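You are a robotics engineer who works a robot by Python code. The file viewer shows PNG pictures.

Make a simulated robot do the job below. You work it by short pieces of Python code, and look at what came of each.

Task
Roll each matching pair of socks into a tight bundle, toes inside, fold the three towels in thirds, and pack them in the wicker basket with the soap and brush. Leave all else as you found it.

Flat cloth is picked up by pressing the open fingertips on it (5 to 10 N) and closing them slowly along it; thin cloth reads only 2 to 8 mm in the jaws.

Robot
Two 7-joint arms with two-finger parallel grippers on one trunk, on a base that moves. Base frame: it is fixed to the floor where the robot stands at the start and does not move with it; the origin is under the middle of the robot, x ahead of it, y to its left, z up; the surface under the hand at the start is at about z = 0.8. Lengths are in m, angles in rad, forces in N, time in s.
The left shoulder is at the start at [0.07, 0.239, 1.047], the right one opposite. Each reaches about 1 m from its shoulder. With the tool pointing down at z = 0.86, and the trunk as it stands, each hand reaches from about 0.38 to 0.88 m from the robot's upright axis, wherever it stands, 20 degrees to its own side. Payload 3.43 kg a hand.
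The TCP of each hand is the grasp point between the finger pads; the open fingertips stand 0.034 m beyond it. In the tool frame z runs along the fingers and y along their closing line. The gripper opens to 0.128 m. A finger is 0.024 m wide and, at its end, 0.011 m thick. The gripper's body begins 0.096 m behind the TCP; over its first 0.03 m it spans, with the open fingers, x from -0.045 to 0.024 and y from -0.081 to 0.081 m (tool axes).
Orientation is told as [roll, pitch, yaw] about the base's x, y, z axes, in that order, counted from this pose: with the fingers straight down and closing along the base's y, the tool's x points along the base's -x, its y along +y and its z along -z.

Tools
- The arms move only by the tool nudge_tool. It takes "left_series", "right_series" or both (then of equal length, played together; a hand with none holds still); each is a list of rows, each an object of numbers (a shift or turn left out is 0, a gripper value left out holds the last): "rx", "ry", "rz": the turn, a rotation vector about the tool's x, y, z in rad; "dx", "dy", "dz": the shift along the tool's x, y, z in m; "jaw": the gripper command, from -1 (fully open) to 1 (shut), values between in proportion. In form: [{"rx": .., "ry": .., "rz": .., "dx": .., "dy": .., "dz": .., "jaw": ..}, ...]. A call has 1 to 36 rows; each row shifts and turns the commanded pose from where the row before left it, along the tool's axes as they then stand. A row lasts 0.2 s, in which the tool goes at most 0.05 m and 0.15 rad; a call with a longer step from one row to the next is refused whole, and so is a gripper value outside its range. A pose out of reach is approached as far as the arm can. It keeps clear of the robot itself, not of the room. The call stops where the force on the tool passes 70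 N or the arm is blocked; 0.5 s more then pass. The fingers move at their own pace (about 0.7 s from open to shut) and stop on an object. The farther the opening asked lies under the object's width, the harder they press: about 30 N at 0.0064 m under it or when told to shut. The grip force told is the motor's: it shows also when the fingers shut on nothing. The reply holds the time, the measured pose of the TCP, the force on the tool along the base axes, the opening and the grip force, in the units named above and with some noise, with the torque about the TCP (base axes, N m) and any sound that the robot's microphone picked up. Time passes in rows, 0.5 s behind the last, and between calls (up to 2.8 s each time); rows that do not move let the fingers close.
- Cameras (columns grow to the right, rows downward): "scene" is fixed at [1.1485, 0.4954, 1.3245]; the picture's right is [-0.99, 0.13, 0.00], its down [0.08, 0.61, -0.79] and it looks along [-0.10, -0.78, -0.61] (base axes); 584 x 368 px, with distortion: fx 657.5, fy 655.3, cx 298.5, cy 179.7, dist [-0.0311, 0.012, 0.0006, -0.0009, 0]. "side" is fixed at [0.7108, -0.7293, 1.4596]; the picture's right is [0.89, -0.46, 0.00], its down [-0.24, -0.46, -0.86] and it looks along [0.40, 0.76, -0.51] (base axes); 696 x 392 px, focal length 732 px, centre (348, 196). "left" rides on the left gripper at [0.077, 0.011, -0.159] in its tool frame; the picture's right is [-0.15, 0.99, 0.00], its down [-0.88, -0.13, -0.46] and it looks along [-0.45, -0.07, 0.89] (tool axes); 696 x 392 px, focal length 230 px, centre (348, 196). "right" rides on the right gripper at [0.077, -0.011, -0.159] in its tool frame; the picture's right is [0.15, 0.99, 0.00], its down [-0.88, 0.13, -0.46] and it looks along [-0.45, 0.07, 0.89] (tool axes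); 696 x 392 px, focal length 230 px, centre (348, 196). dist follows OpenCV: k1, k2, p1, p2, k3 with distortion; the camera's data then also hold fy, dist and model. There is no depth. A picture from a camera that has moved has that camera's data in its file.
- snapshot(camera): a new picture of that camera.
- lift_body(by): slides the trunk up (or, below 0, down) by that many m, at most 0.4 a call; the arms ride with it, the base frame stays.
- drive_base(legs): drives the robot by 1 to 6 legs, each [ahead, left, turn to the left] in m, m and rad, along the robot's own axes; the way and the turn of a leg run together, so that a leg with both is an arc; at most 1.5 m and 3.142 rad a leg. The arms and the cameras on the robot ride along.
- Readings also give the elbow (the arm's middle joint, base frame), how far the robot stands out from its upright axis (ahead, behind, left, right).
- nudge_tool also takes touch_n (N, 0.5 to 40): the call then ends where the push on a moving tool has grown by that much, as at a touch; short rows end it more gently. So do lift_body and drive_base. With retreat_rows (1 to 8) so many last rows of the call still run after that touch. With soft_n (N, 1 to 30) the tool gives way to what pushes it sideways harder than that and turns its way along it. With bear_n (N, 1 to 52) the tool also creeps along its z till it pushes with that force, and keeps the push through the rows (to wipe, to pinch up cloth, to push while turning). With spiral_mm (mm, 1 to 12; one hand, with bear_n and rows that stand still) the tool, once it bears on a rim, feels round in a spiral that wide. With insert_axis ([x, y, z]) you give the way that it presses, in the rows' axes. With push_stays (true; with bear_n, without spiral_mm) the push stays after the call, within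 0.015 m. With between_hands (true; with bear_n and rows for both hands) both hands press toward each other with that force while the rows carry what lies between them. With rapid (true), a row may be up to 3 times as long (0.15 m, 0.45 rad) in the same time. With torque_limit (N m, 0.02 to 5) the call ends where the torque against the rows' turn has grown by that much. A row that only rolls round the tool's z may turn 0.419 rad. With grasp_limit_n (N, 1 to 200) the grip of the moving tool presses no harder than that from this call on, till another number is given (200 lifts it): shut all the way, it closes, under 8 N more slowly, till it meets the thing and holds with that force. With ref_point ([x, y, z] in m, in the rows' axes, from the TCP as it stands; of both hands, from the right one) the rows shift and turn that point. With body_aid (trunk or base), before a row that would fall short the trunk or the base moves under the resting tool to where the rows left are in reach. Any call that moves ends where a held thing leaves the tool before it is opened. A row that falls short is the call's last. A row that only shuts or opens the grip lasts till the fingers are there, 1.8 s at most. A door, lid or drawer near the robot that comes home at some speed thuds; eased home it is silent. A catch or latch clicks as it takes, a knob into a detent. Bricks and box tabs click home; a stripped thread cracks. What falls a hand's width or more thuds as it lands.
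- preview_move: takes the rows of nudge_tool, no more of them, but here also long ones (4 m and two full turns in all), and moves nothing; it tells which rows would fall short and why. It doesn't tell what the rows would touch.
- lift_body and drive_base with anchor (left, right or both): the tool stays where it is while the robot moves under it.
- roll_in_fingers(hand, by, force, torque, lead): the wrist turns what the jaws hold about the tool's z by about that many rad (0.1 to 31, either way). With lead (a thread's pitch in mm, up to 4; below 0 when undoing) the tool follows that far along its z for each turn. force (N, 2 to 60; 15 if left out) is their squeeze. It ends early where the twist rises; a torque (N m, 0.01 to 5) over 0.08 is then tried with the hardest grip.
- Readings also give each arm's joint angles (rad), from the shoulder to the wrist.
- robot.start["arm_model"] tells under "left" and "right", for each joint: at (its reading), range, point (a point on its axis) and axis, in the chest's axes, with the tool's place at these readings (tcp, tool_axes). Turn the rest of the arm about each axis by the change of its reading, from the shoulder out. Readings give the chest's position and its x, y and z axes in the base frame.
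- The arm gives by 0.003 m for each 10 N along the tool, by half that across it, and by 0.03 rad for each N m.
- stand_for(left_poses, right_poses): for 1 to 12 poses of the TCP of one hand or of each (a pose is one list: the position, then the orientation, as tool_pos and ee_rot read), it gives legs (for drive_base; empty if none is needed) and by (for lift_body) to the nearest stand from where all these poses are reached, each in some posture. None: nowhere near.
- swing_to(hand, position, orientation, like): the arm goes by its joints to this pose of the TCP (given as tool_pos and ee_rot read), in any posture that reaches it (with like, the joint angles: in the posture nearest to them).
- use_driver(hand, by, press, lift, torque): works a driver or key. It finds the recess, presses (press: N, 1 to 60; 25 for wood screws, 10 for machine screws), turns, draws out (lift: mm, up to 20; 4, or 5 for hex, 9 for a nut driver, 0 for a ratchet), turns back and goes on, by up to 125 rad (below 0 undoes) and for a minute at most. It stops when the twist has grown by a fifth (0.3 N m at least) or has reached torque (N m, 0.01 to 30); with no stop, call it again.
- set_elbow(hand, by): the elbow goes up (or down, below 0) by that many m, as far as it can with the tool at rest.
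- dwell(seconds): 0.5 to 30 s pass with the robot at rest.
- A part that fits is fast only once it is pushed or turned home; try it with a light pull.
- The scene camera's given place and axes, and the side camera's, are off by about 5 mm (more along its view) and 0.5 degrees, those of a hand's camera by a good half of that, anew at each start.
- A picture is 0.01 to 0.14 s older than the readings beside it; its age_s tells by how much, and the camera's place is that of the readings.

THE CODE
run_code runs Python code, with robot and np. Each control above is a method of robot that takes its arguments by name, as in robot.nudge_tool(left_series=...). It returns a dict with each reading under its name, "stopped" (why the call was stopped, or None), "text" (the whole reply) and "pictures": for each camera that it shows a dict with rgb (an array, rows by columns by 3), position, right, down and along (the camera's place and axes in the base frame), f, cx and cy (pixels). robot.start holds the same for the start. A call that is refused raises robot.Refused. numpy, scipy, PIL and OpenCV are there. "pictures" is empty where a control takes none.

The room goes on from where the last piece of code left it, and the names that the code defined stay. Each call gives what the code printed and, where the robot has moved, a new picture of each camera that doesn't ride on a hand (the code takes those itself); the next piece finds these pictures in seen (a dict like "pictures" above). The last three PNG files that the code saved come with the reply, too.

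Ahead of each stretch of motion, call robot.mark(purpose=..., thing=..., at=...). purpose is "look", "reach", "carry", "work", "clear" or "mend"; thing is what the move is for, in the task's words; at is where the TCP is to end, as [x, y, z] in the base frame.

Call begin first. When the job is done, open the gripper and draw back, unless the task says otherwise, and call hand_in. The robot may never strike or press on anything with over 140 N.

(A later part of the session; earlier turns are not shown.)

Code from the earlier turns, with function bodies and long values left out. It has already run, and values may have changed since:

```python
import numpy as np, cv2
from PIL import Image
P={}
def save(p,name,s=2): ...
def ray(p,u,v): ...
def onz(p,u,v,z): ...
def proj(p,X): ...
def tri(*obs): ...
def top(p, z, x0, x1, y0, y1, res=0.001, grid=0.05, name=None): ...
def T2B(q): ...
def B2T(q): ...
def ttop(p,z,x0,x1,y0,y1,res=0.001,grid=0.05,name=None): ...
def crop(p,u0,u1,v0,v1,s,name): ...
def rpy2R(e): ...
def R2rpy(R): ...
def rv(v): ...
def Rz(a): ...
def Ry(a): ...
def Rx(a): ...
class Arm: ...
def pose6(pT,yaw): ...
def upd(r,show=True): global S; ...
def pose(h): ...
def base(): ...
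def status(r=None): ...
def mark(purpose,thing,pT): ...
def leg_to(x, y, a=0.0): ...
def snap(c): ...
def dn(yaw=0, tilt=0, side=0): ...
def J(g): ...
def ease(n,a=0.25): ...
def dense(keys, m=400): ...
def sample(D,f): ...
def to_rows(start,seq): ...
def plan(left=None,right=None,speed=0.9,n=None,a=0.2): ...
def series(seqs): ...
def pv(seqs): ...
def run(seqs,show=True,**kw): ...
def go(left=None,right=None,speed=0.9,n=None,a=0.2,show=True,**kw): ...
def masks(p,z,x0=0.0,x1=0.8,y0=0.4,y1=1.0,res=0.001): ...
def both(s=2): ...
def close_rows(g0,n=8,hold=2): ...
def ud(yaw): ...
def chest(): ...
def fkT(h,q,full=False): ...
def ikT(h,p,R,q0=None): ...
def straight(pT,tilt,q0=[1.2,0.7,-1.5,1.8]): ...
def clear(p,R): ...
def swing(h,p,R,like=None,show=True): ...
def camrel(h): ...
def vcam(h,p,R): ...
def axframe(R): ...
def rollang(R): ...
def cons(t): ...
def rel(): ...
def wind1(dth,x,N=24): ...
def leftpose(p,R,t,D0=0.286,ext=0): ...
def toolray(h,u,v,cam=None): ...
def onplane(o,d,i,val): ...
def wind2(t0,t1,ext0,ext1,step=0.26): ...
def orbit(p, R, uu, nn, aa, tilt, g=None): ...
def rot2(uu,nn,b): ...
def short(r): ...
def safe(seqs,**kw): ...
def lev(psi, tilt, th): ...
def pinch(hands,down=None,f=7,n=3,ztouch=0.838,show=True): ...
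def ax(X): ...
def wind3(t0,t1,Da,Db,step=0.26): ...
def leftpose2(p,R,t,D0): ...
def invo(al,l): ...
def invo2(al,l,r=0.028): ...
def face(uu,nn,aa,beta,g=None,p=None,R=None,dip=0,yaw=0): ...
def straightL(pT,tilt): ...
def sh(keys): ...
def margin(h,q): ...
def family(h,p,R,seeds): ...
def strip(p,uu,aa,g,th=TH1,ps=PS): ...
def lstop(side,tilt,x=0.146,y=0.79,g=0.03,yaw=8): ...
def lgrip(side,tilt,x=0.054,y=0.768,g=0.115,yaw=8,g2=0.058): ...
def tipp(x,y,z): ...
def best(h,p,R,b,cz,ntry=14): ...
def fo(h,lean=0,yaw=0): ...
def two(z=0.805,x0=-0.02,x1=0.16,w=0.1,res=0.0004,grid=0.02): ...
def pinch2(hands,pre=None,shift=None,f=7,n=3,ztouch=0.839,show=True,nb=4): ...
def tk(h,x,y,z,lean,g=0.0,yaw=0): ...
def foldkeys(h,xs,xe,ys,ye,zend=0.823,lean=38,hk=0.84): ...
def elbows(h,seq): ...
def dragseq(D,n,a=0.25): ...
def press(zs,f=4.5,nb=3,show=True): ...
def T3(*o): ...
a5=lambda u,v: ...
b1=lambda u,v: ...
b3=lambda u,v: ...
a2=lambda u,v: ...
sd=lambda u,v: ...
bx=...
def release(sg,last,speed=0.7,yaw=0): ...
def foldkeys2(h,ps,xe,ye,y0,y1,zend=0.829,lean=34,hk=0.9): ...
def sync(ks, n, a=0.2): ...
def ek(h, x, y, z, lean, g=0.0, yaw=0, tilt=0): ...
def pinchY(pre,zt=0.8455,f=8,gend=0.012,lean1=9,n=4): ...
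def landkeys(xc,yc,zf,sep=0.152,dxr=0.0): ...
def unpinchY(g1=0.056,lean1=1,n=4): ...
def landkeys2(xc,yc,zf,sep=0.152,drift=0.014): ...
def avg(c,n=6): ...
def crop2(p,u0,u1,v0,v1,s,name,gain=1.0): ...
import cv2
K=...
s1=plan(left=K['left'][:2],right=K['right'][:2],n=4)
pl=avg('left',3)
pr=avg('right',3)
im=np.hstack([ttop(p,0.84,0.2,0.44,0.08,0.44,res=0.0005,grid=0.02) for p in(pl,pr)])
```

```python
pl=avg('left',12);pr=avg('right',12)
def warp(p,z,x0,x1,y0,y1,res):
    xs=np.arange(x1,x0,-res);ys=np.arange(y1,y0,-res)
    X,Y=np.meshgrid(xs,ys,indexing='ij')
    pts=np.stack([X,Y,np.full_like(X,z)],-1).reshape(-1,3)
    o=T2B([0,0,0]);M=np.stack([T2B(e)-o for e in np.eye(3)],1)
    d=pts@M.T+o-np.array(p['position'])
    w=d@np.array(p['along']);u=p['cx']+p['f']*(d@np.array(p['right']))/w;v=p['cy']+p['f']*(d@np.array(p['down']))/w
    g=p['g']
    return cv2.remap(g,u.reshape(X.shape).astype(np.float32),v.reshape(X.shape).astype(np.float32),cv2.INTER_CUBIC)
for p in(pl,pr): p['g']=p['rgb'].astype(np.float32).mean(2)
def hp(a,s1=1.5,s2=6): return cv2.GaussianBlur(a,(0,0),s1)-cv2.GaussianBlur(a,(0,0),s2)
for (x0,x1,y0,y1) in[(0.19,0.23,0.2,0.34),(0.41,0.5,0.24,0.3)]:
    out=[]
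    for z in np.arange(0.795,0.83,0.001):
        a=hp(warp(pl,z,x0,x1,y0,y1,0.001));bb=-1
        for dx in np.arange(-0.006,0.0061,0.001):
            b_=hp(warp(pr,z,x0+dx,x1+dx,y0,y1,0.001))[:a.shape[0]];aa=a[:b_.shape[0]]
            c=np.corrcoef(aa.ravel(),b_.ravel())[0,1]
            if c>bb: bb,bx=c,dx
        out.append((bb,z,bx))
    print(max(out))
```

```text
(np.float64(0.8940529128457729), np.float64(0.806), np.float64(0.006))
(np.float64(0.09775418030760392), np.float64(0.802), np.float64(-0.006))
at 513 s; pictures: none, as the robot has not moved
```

```python
x0,x1,y0,y1,res=0.22,0.40,0.11,0.41,0.0008
for p in(pl,pr): p['g']=np.log(p['rgb'].astype(np.float32)[...,1:].mean(2)+5)
zs=np.arange(0.805,0.875,0.001);C=[]
def box(a,s=9): return cv2.GaussianBlur(a,(0,0),s)
for z in zs:
    a=hp(warp(pl,z,x0,x1,y0,y1,res),1.3,3.5);bst=None
    for dx in(0.003,0.0045,0.006):
        b_=hp(warp(pr,z,x0+dx,x1+dx,y0,y1,res),1.0,3.5);n=min(a.shape[0],b_.shape[0]);aa=a[:n];b_=b_[:n]
        aa=aa/np.sqrt(box(aa*aa,3)+1e-7);b_=b_/np.sqrt(box(b_*b_,3)+1e-7)
        c=box(aa*b_)[:220]
        bst=c if bst is None else np.maximum(bst,c)
    C.append(bst)
C=np.array(C);Z=zs[C.argmax(0)];Cm=C.max(0)
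np.set_printoptions(linewidth=200)
ys=np.arange(0.39,0.12,-0.015)
print('   y ',' '.join('%6.3f'%y for y in ys))
for x in np.arange(0.375,0.24,-0.015):
    print('%.3f'%x,' '.join('%3d/%2d'%(1000*(Z[int((x1-x)/res),int((y1-y)/res)]-0.8),100*Cm[int((x1-x)/res),int((y1-y)/res)]) for y in ys))
im=cv2.applyColorMap(((Z-0.805)/0.07*255).astype(np.uint8),cv2.COLORMAP_JET)[...,::-1]
Image.fromarray(cv2.resize(np.ascontiguousarray(im),None,fx=3,fy=3)).save('a.png')
```

```text
y   0.390  0.375  0.360  0.345  0.330  0.315  0.300  0.285  0.270  0.255  0.240  0.225  0.210  0.195  0.180  0.165  0.150  0.135  0.120
0.375  19/23  19/21  74/27  16/15  27/28  12/27  19/23  19/27  74/22  64/18  18/28  20/20  36/28  34/28  44/21  44/22  68/17  33/22  27/15
0.360  68/20  19/16  50/13  61/27  42/20   9/24  27/22  48/31  49/29  49/29  47/14  38/29  65/20  57/27  34/39  68/13  20/27  37/21  27/32
0.345  45/27  74/20  42/19  58/30  58/27  55/33  45/40  44/28  44/27  68/42  45/29  46/31  46/24  55/38  35/35  67/23  39/14  43/19  46/44
0.330  23/46  42/45  52/23  57/43  59/53  51/48  40/29  40/49  41/49  42/47  43/42  44/36  45/40  30/36  56/26  63/26  49/12  65/24  42/33
0.315  23/40  56/39  56/37  57/40  54/36  51/43  41/39  41/60  41/58  41/54  42/58  44/59  46/44  53/37  62/40  62/33  69/23  64/33  30/33
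0.300  52/37  26/36  58/25  56/46  53/50  51/45  41/61  42/67  42/72  43/72  44/71  45/65  47/45  55/46  63/38  70/25  68/34  73/34  32/43
0.285  67/33  68/26  60/35  58/57  52/33  50/29  40/52  41/72  41/73  42/69  43/70  43/64  44/51  56/33  61/42  63/27  68/27  72/47  35/33
0.270  33/33  63/22  62/27  59/54  49/34  49/44  40/33  41/59  41/69  41/64  42/62  42/66  45/40  33/28  60/63  61/48  41/18  71/32   6/25
0.255  70/23  60/22  23/29  60/40  58/42  49/43  45/43  45/58  43/54  42/48  43/54  44/62  45/51  49/35  60/54  60/46  48/27  46/40  45/31
0.240  47/21  29/26  24/22  41/31  58/31  58/35  47/42   5/59   5/53  42/46  40/49  45/50  33/50   9/44  61/36  59/44  12/40  13/51  13/43
at 513 s; pictures: a.png
```

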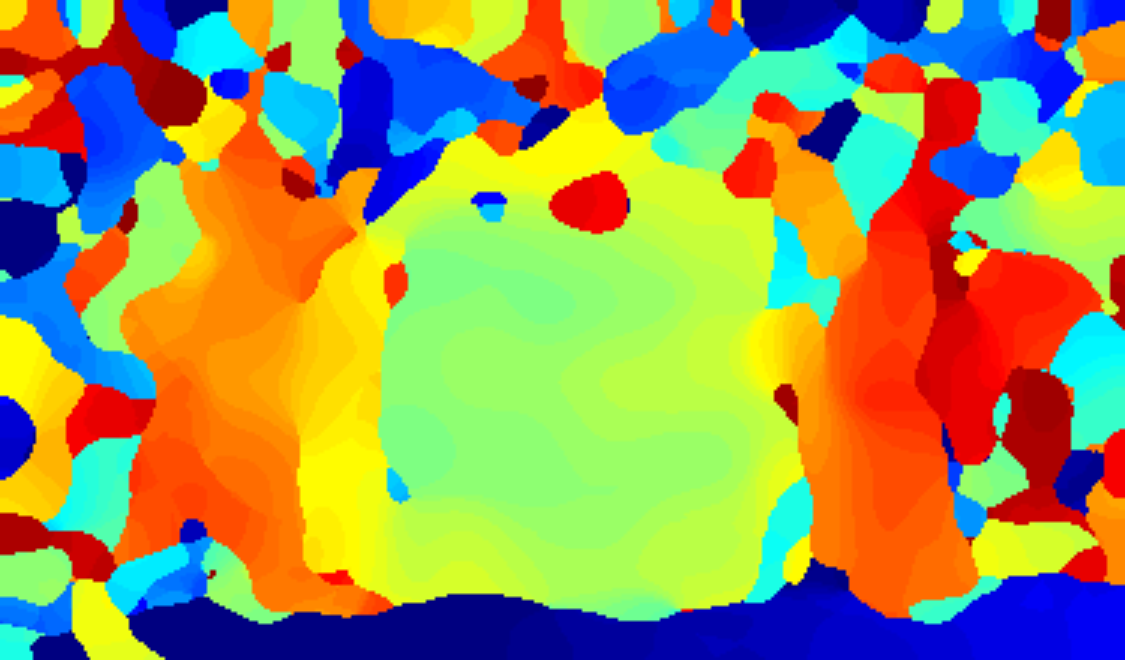

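```python
mark('mend','teal towel',[0.265,0.32,0.87])
K={'left':[ek('left',0.275,0.355,0.90,6,0.0),ek('left',0.266,0.353,0.865,8,0.0)],
   'right':[ek('right',0.285,0.16,0.90,6,0.0),ek('right',0.285,0.16,0.868,9,0.0)]}
s1=plan(**K,speed=0.7)
r=safe(s1)
K={'left':[ek('left',0.266,0.351,0.852,8,0.0),ek('left',0.266,0.336,0.844,9,0.0),ek('left',0.266,0.321,0.838,10,0.0),ek('left',0.266,0.318,0.834,10,0.0)],
   'right':[ek('right',0.285,0.16,0.85,10,0.0),ek('right',0.285,0.16,0.839,10,0.0)]}
r=safe(plan(**K,n=7))
both()
```

```text
preview 5 rows: every row is in reach
  > left joints allow a turn about the tool's z of: [4.887, -1.92]
  > right joints allow a turn about the tool's z of: [5.236, -1.047]
  > stops so far: 1
left p [0.2662 0.3584 0.8981] rpy [-7.9 -0.  -0.1] F [-0.5  0.5 -0.5] gap 0.0 grip 23.1 q [ 1.09  0.12 -1.69  1.74  1.05 -1.36  1.68]
right p [0.2856 0.1552 0.9014] rpy [9.  0.1 0. ] F [-0.3  0.5  1.1] gap 0.0 grip 23.5 q [ 1.41  1.02 -2.09  2.   -1.88  0.89 -2.08]
t 514.2 base [-0.182  0.475 -0.004] chest z 1.3769
preview 7 rows: every row is in reach
  > left joints allow a turn about the tool's z of: [4.887, -1.92]
  > right joints allow a turn about the tool's z of: [5.236, -1.047]
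  > stops so far: 1
left p [0.2654 0.3236 0.8689] rpy [-9.8 -0.1 -0.1] F [-0.2  1.8  1.9] gap 0.0 grip 23.4 q [ 1.03  0.05 -1.69  1.63  1.   -1.3   1.64]
right p [0.2851 0.1541 0.8736] rpy [ 9.8 -0.5  0. ] F [-0.3  0.1  2.1] gap 0.0 grip 23.3 q [ 1.35  1.01 -2.09  1.95 -1.92  0.83 -2.09]
t 516.0 base [-0.182  0.475 -0.004] chest z 1.3769
at 516 s; pictures: scene, side, left.png, right.png
```

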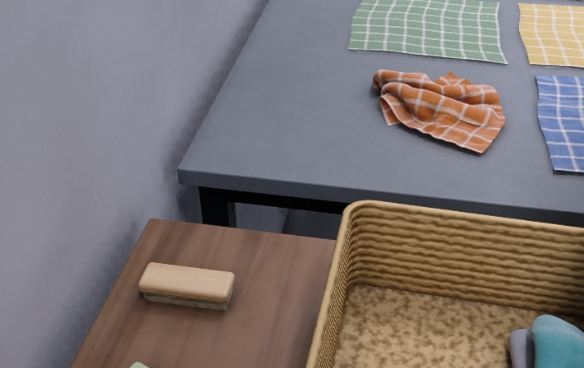

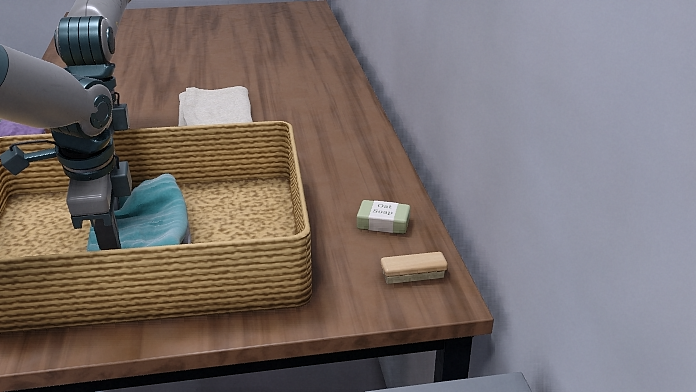

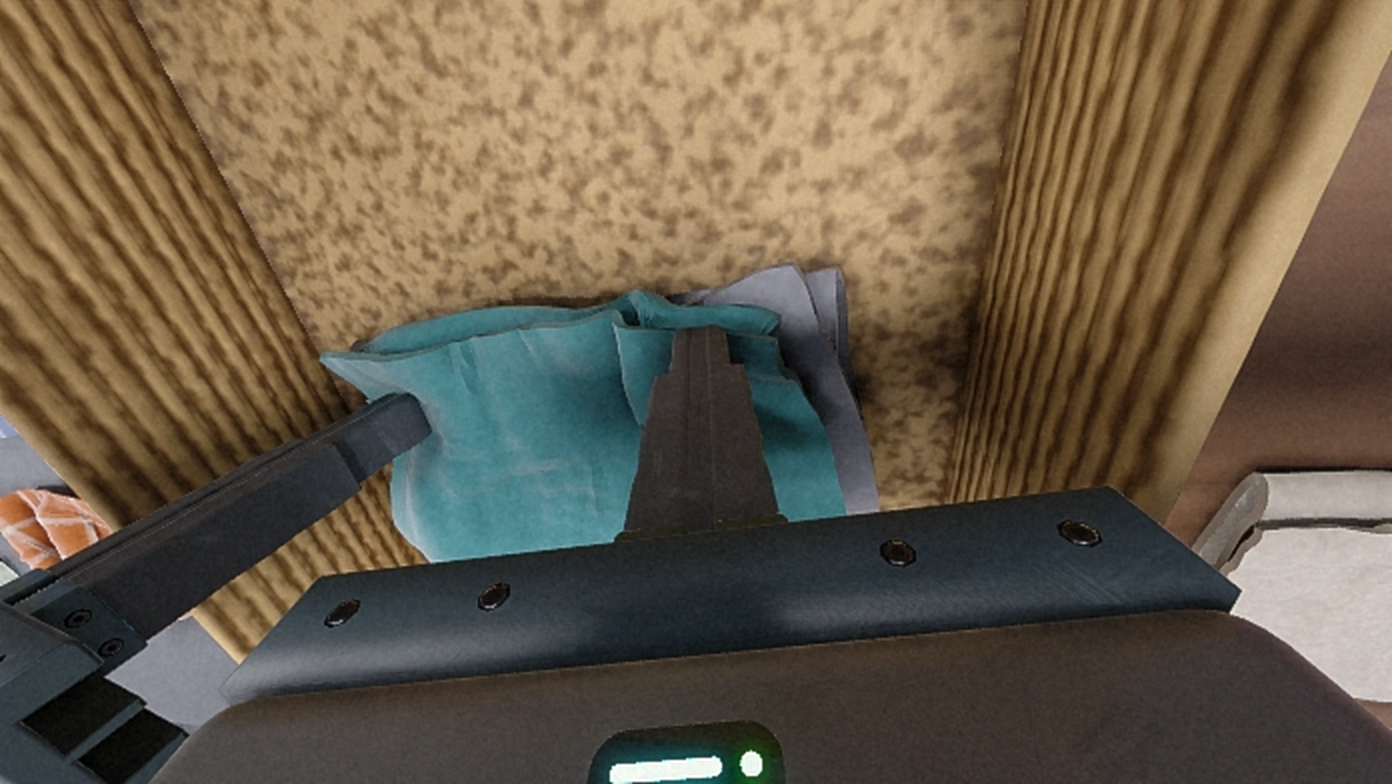

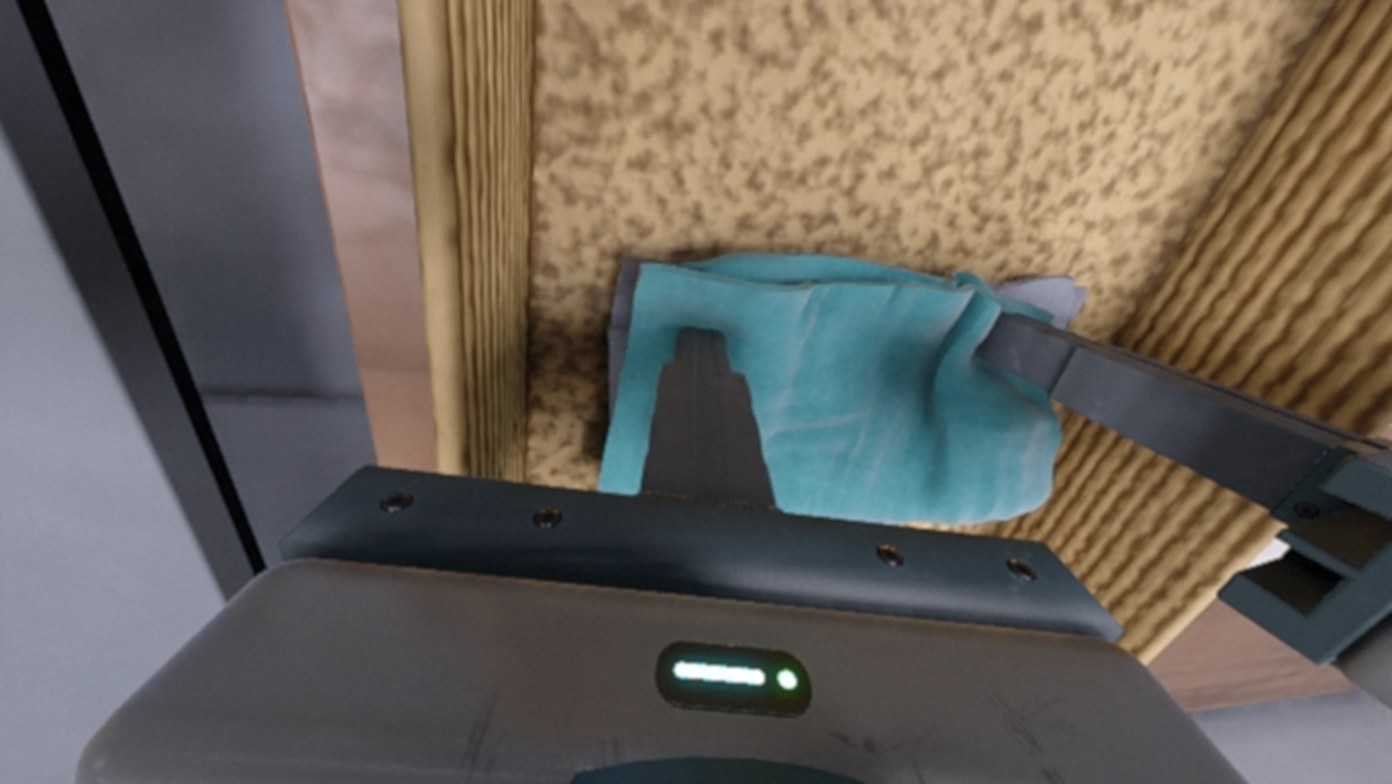

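```python
pl=avg('left',5);pr=avg('right',5)
crop2(pl,280,460,110,270,6,'a.png',1.5);crop2(pr,300,560,110,270,5,'b.png',1.3)
im=np.hstack([ttop(p,0.835,0.2,0.44,0.08,0.44,res=0.0005,grid=0.02) for p in(pl,pr)]);Image.fromarray(im).save('top.png')
```

```text
at 516 s; pictures: a.png, b.png, top.png
```

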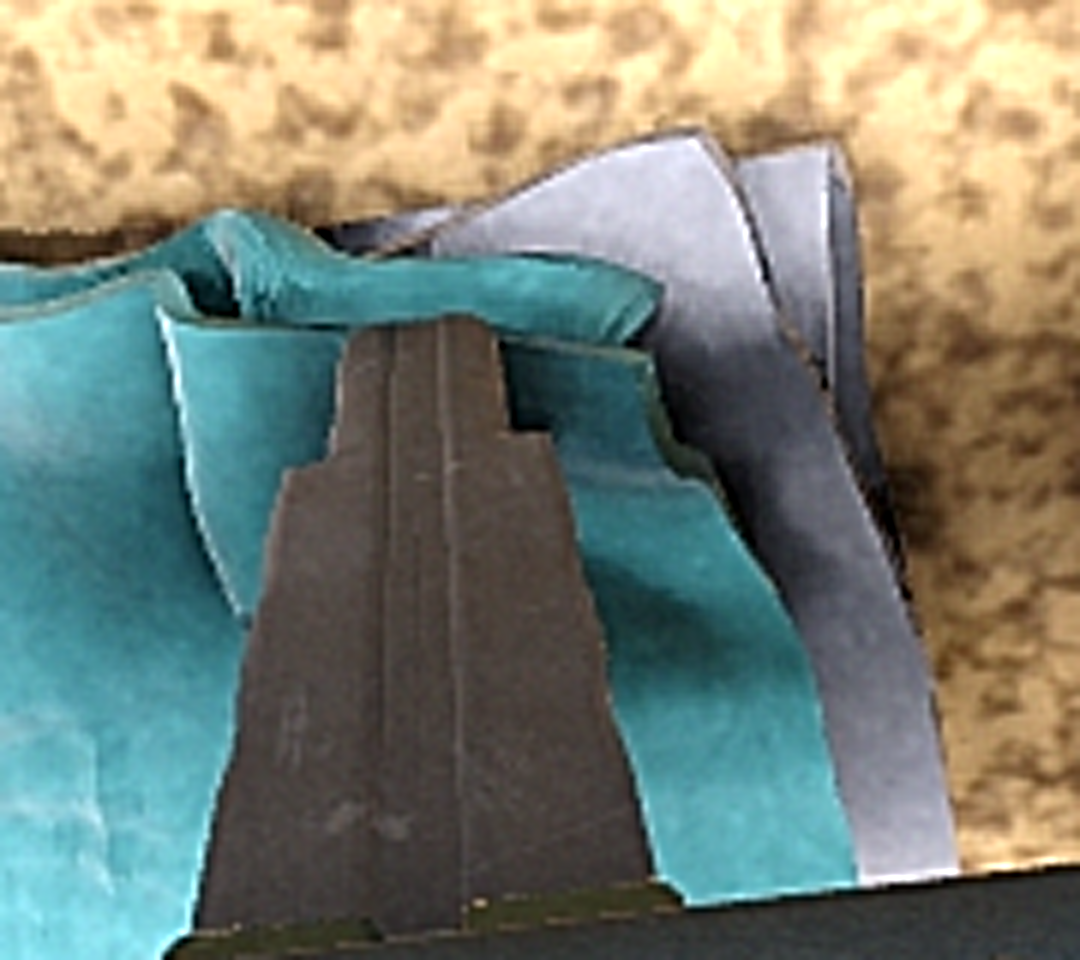

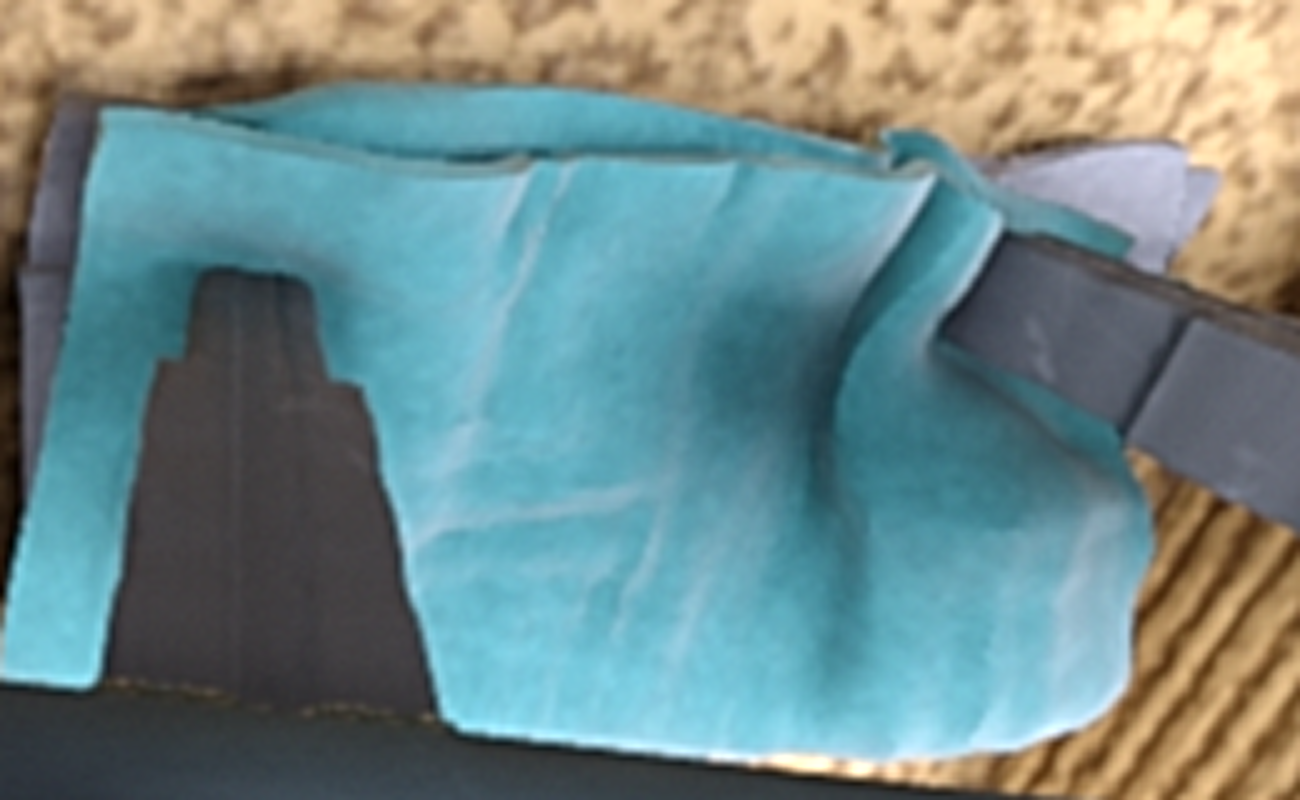

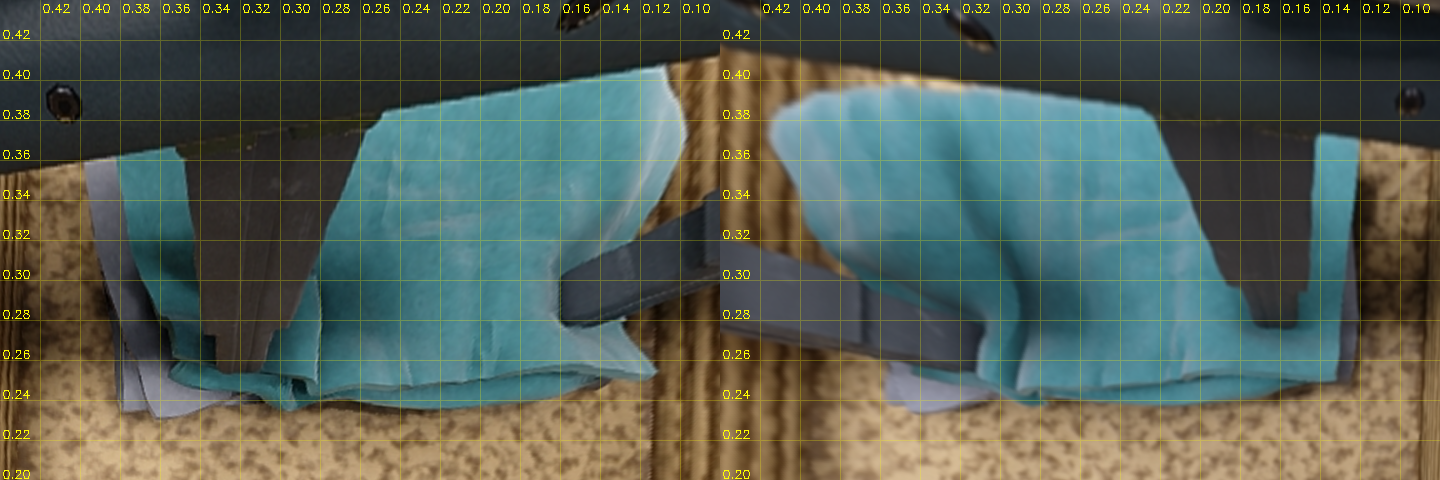

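```python
mark('mend','teal towel',[0.264,0.365,0.868])
K={'left':[ek('left',0.265,0.322,0.8325,10,0.0),ek('left',0.264,0.342,0.8325,9,0.0),ek('left',0.263,0.362,0.8325,8,0.0)],
   'right':[ek('right',0.285,0.16,0.835,10,0.0),ek('right',0.285,0.158,0.835,10,0.0),ek('right',0.285,0.157,0.835,10,0.0)]}
r=safe(plan(**K,n=7))
both()
```

```text
preview 7 rows: every row is in reach
  > left joints allow a turn about the tool's z of: [5.061, -2.094]
  > right joints allow a turn about the tool's z of: [5.236, -1.047]
  > stops so far: 1
left p [0.2637 0.3663 0.8656] rpy [-8.5  0.2  0.2] F [-0.1 -1.9  1.7] gap 0.0 grip 23.0 q [ 1.04  0.13 -1.71  1.71  1.   -1.31  1.66]
right p [0.2854 0.1519 0.8685] rpy [10.5  0.2  0. ] F [-0.5  0.9  4. ] gap 0.0 grip 23.0 q [ 1.34  1.01 -2.09  1.93 -1.88  0.82 -2.13]
t 518.1 base [-0.182  0.475 -0.004] chest z 1.3772
at 518 s; pictures: scene, side, left.png, right.png
```

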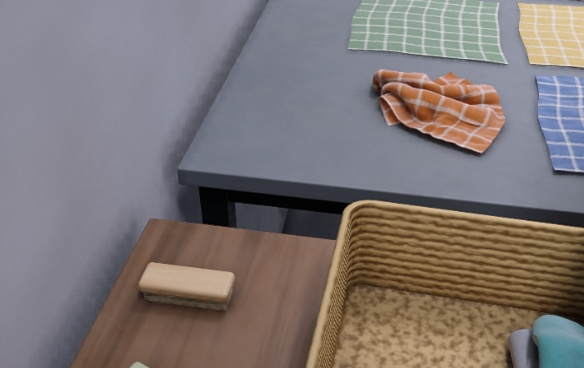

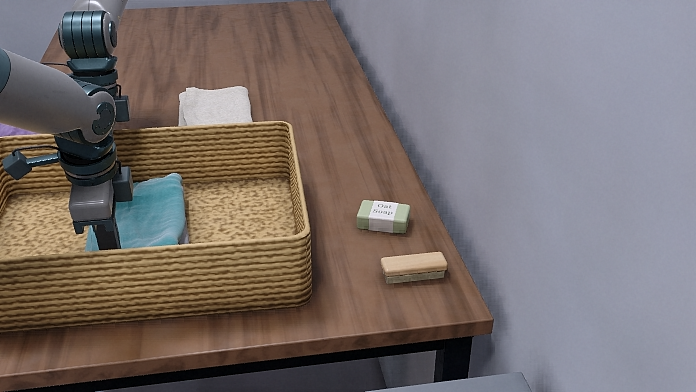

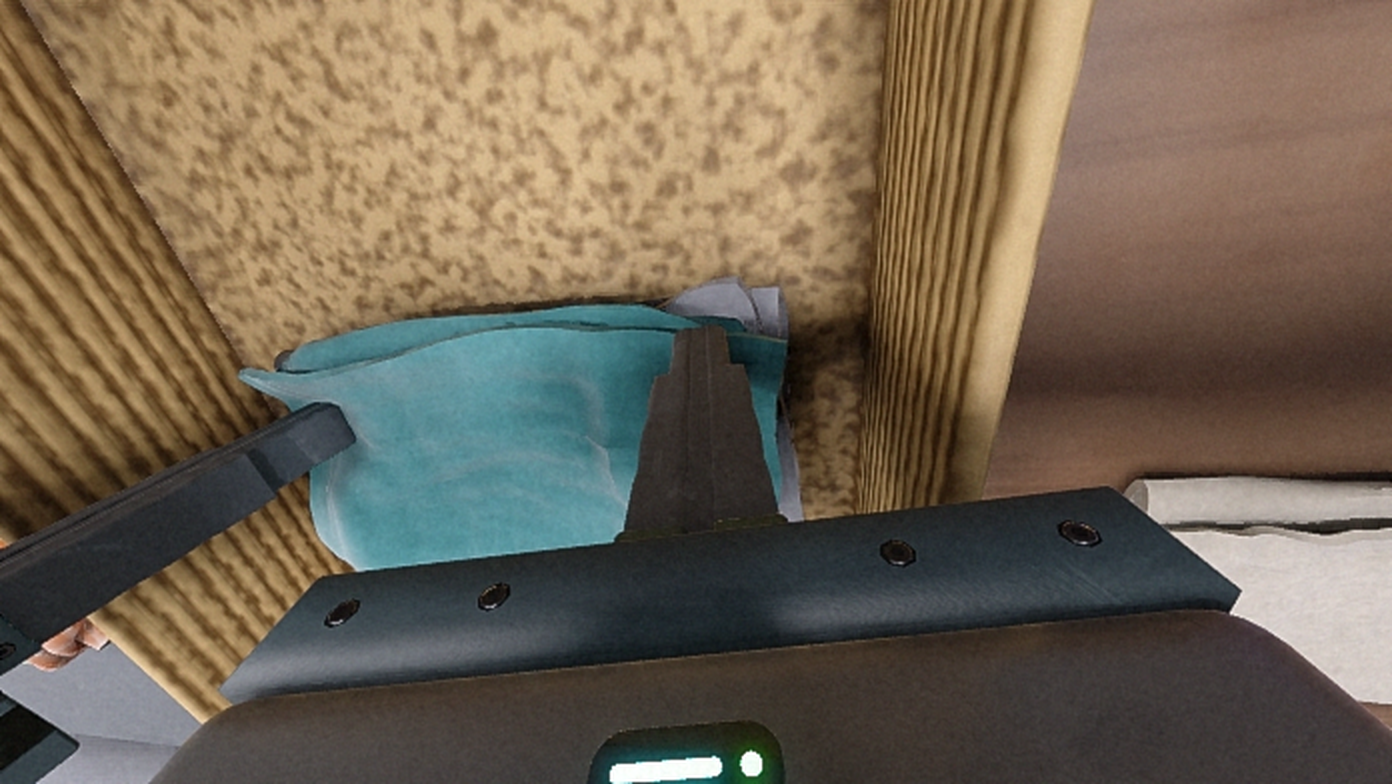

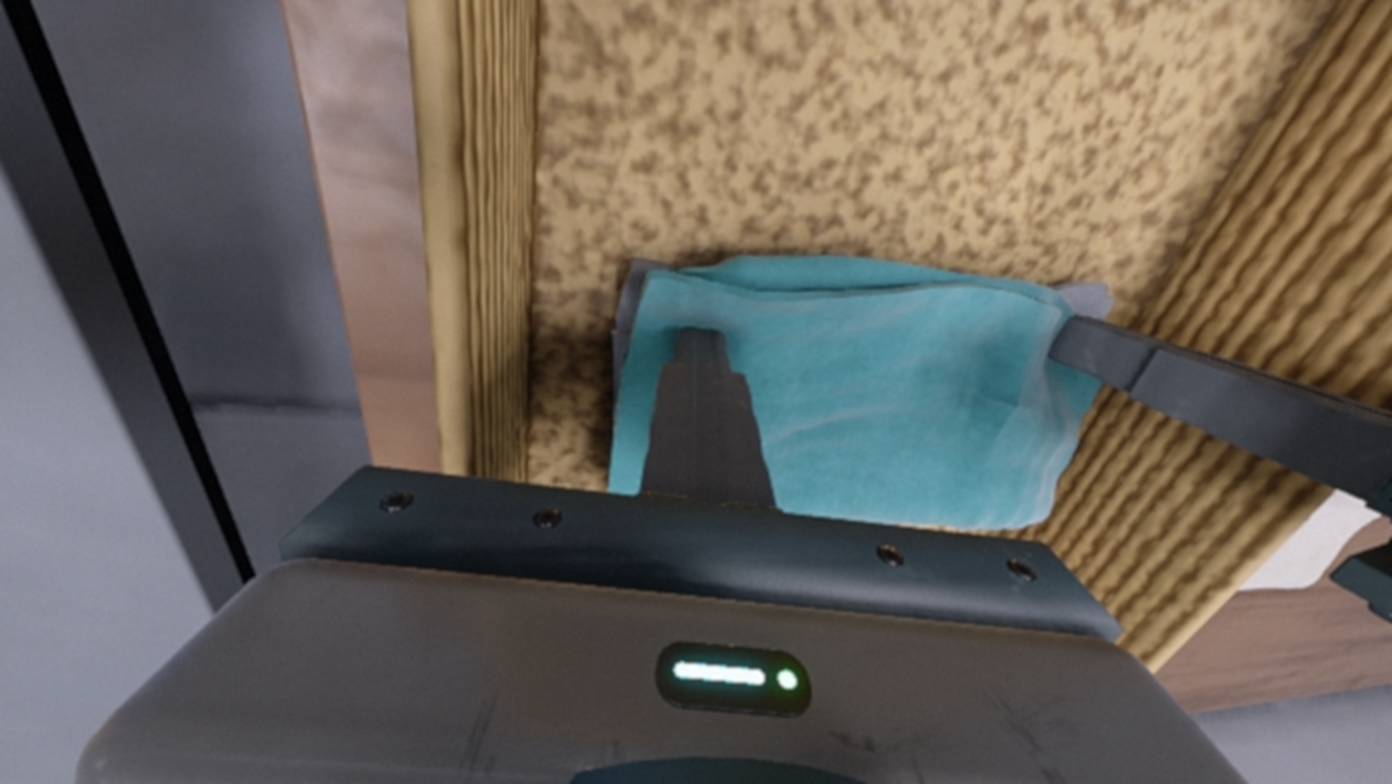

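```python
pl=avg('left',5);pr=avg('right',5)
crop2(pl,280,460,110,270,6,'a.png',1.5);crop2(pr,300,560,110,270,5,'b.png',1.3)
im=np.hstack([ttop(p,0.835,0.2,0.44,0.08,0.44,res=0.0005,grid=0.02) for p in(pl,pr)]);Image.fromarray(im).save('top.png')
```

```text
at 518 s; pictures: a.png, b.png, top.png
```

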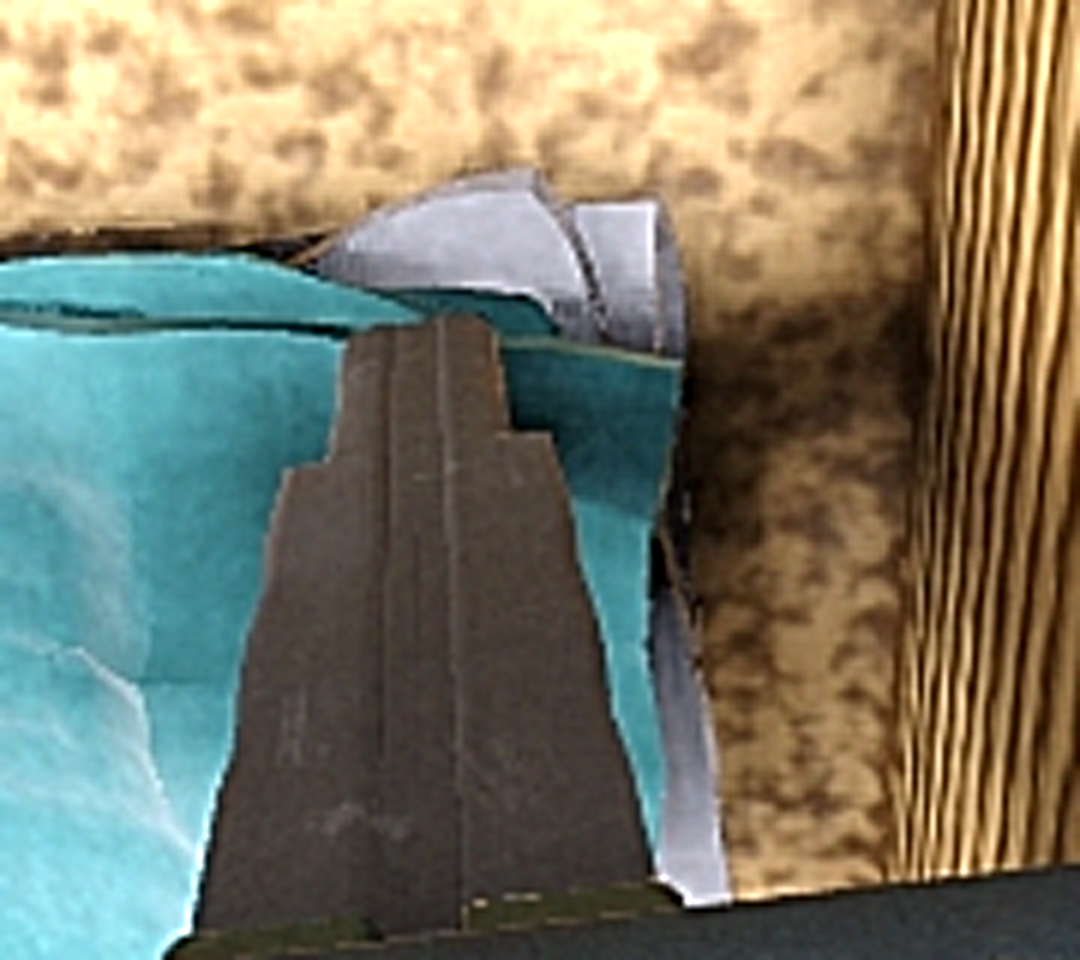

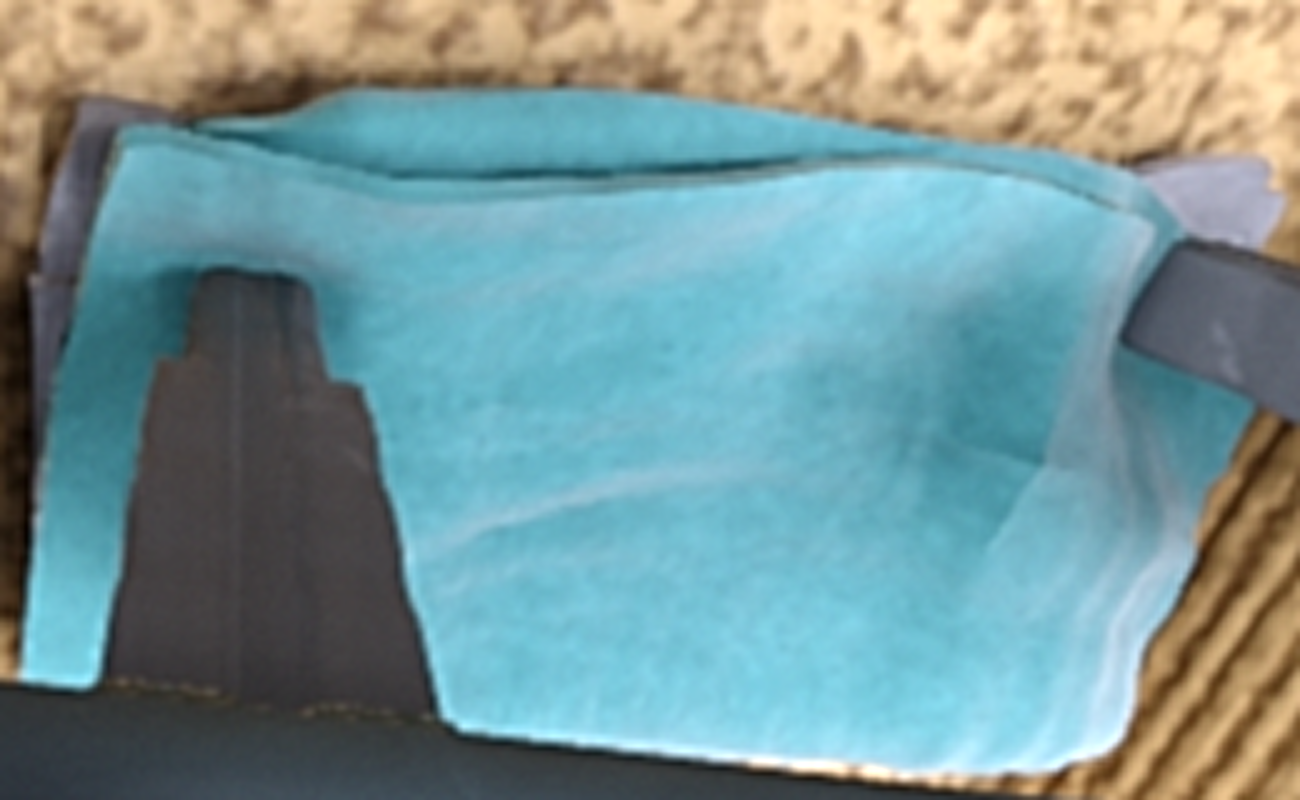

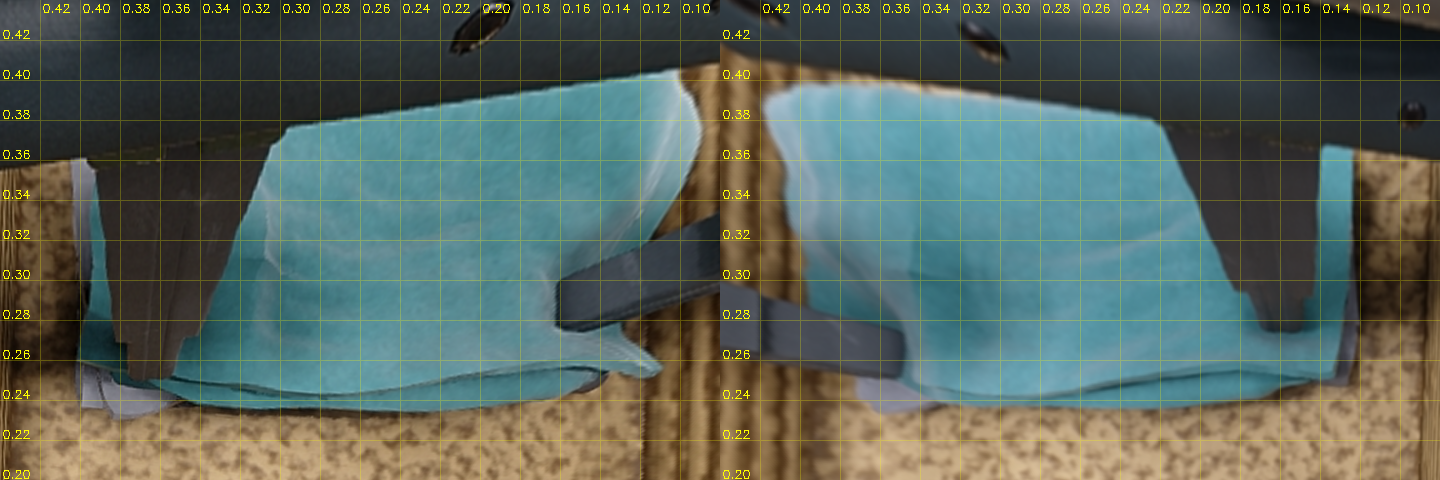

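```python
mark('mend','teal towel',[0.265,0.26,0.92])
K={'left':[ek('left',0.263,0.364,0.85,7,0.0),ek('left',0.275,0.36,0.895,4,0.0)],
   'right':[ek('right',0.285,0.157,0.85,9,0.0),ek('right',0.275,0.165,0.895,4,0.0)]}
r=safe(plan(**K,n=4))
pl=avg('left',10);pr=avg('right',10)
def stereo(pl,pr,x0=0.22,x1=0.40,y0=0.11,y1=0.41,res=0.0008,z0=0.805,z1=0.875,dxs=(0.003,0.0045,0.006),step=0.015,name='c.png'):
    for p in(pl,pr): p['g']=np.log(p['rgb'].astype(np.float32)[...,1:].mean(2)+5)
    zs=np.arange(z0,z1,0.001);C=[];N=int((x1-x0)/res)-2
    for z in zs:
        a=hp(warp(pl,z,x0,x1,y0,y1,res),1.3,3.5)[:N];a=a/np.sqrt(box(a*a,3)+1e-7);bst=None
        for dx in dxs:
            b_=hp(warp(pr,z,x0+dx,x1+dx,y0,y1,res),1.0,3.5)[:N];b_=b_/np.sqrt(box(b_*b_,3)+1e-7)
            c=box(a*b_,7);bst=c if bst is None else np.maximum(bst,c)
        C.append(bst)
    C=np.array(C);Z=zs[C.argmax(0)];Cm=C.max(0)
    ys=np.arange(y1-0.02,y0+0.01,-step);print('   y ',' '.join('%5.3f'%y for y in ys))
    for x in np.arange(x1-0.025,x0+0.02,-step):
        i=int((x1-x)/res)
        print('%.3f'%x,' '.join(('%5d'%(1000*(Z[i,int((y1-y)/res)]-0.8)) if Cm[i,int((y1-y)/res)]>0.36 else '    .') for y in ys))
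    return Z,Cm
Z,Cm=stereo(pl,pr)
crop2(pl,100,420,100,280,4,'a.png',1.4);crop2(pr,290,570,100,280,4,'b.png',1.2)
im=np.hstack([ttop(p,0.84,0.2,0.44,0.08,0.44,res=0.0005,grid=0.02) for p in(pl,pr)]);Image.fromarray(im).save('top.png')
```

```text
preview 4 rows: every row is in reach
  > left joints allow a turn about the tool's z of: [4.887, -1.745]
  > right joints allow a turn about the tool's z of: [5.061, -1.222]
  > stops so far: 1
left p [0.2747 0.3625 0.9281] rpy [-3.7  0.1  0. ] F [ 0.4  0.1 -0.7] gap 0.0 grip 23.0 q [ 1.15  0.09 -1.67  1.74  1.12 -1.45  1.69]
right p [0.2751 0.1623 0.9282] rpy [ 3.8 -0.1 -0.2] F [0.1 0.4 1.1] gap 0.0 grip 22.8 q [ 1.44  1.01 -2.06  2.1  -1.95  1.04 -1.95]
t 519.8 base [-0.182  0.475 -0.004] chest z 1.3769
   y  0.390 0.375 0.360 0.345 0.330 0.315 0.300 0.285 0.270 0.255 0.240 0.225 0.210 0.195 0.180 0.165 0.150 0.135
0.375    59     .     .     7     .     .     .    25    64     .    67     .    36     .     .     .    10     .
0.360    70     .     .     .     .     .     .    12    24    21     .     .     .     .     .     .     .     .
0.345    44     .     .     .     .     .     .    65     .    63     .     .     .     .     .     .    55     .
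0.330    64     .     .     .     .     .     .     .     .    70    26     .    73     .     .     .    53     .
0.315    73    35    59     .     .    67    63     .     .     .     .     .     .     .     .     .     .     .
0.300    53     .    14     .     .     .     .     .    73     .     .     .     .     .     .     .     .    39
0.285    12    40    23     .     .     .    57    60     .     .    10     .    49     .     .     .    55    57
0.270     .    41    49    50    50    53     .    62     .     .     .     .    46     .     .     .     .    58
0.255     .     .    56    53    18    54     .    42     .     .     .     8    25    15    18     .     .    68
0.240    62     5    18    70    60    49    52    53     6    21    34    32    27     9    25    10     .    11
at 520 s; pictures: scene, side, a.png, b.png, top.png
```

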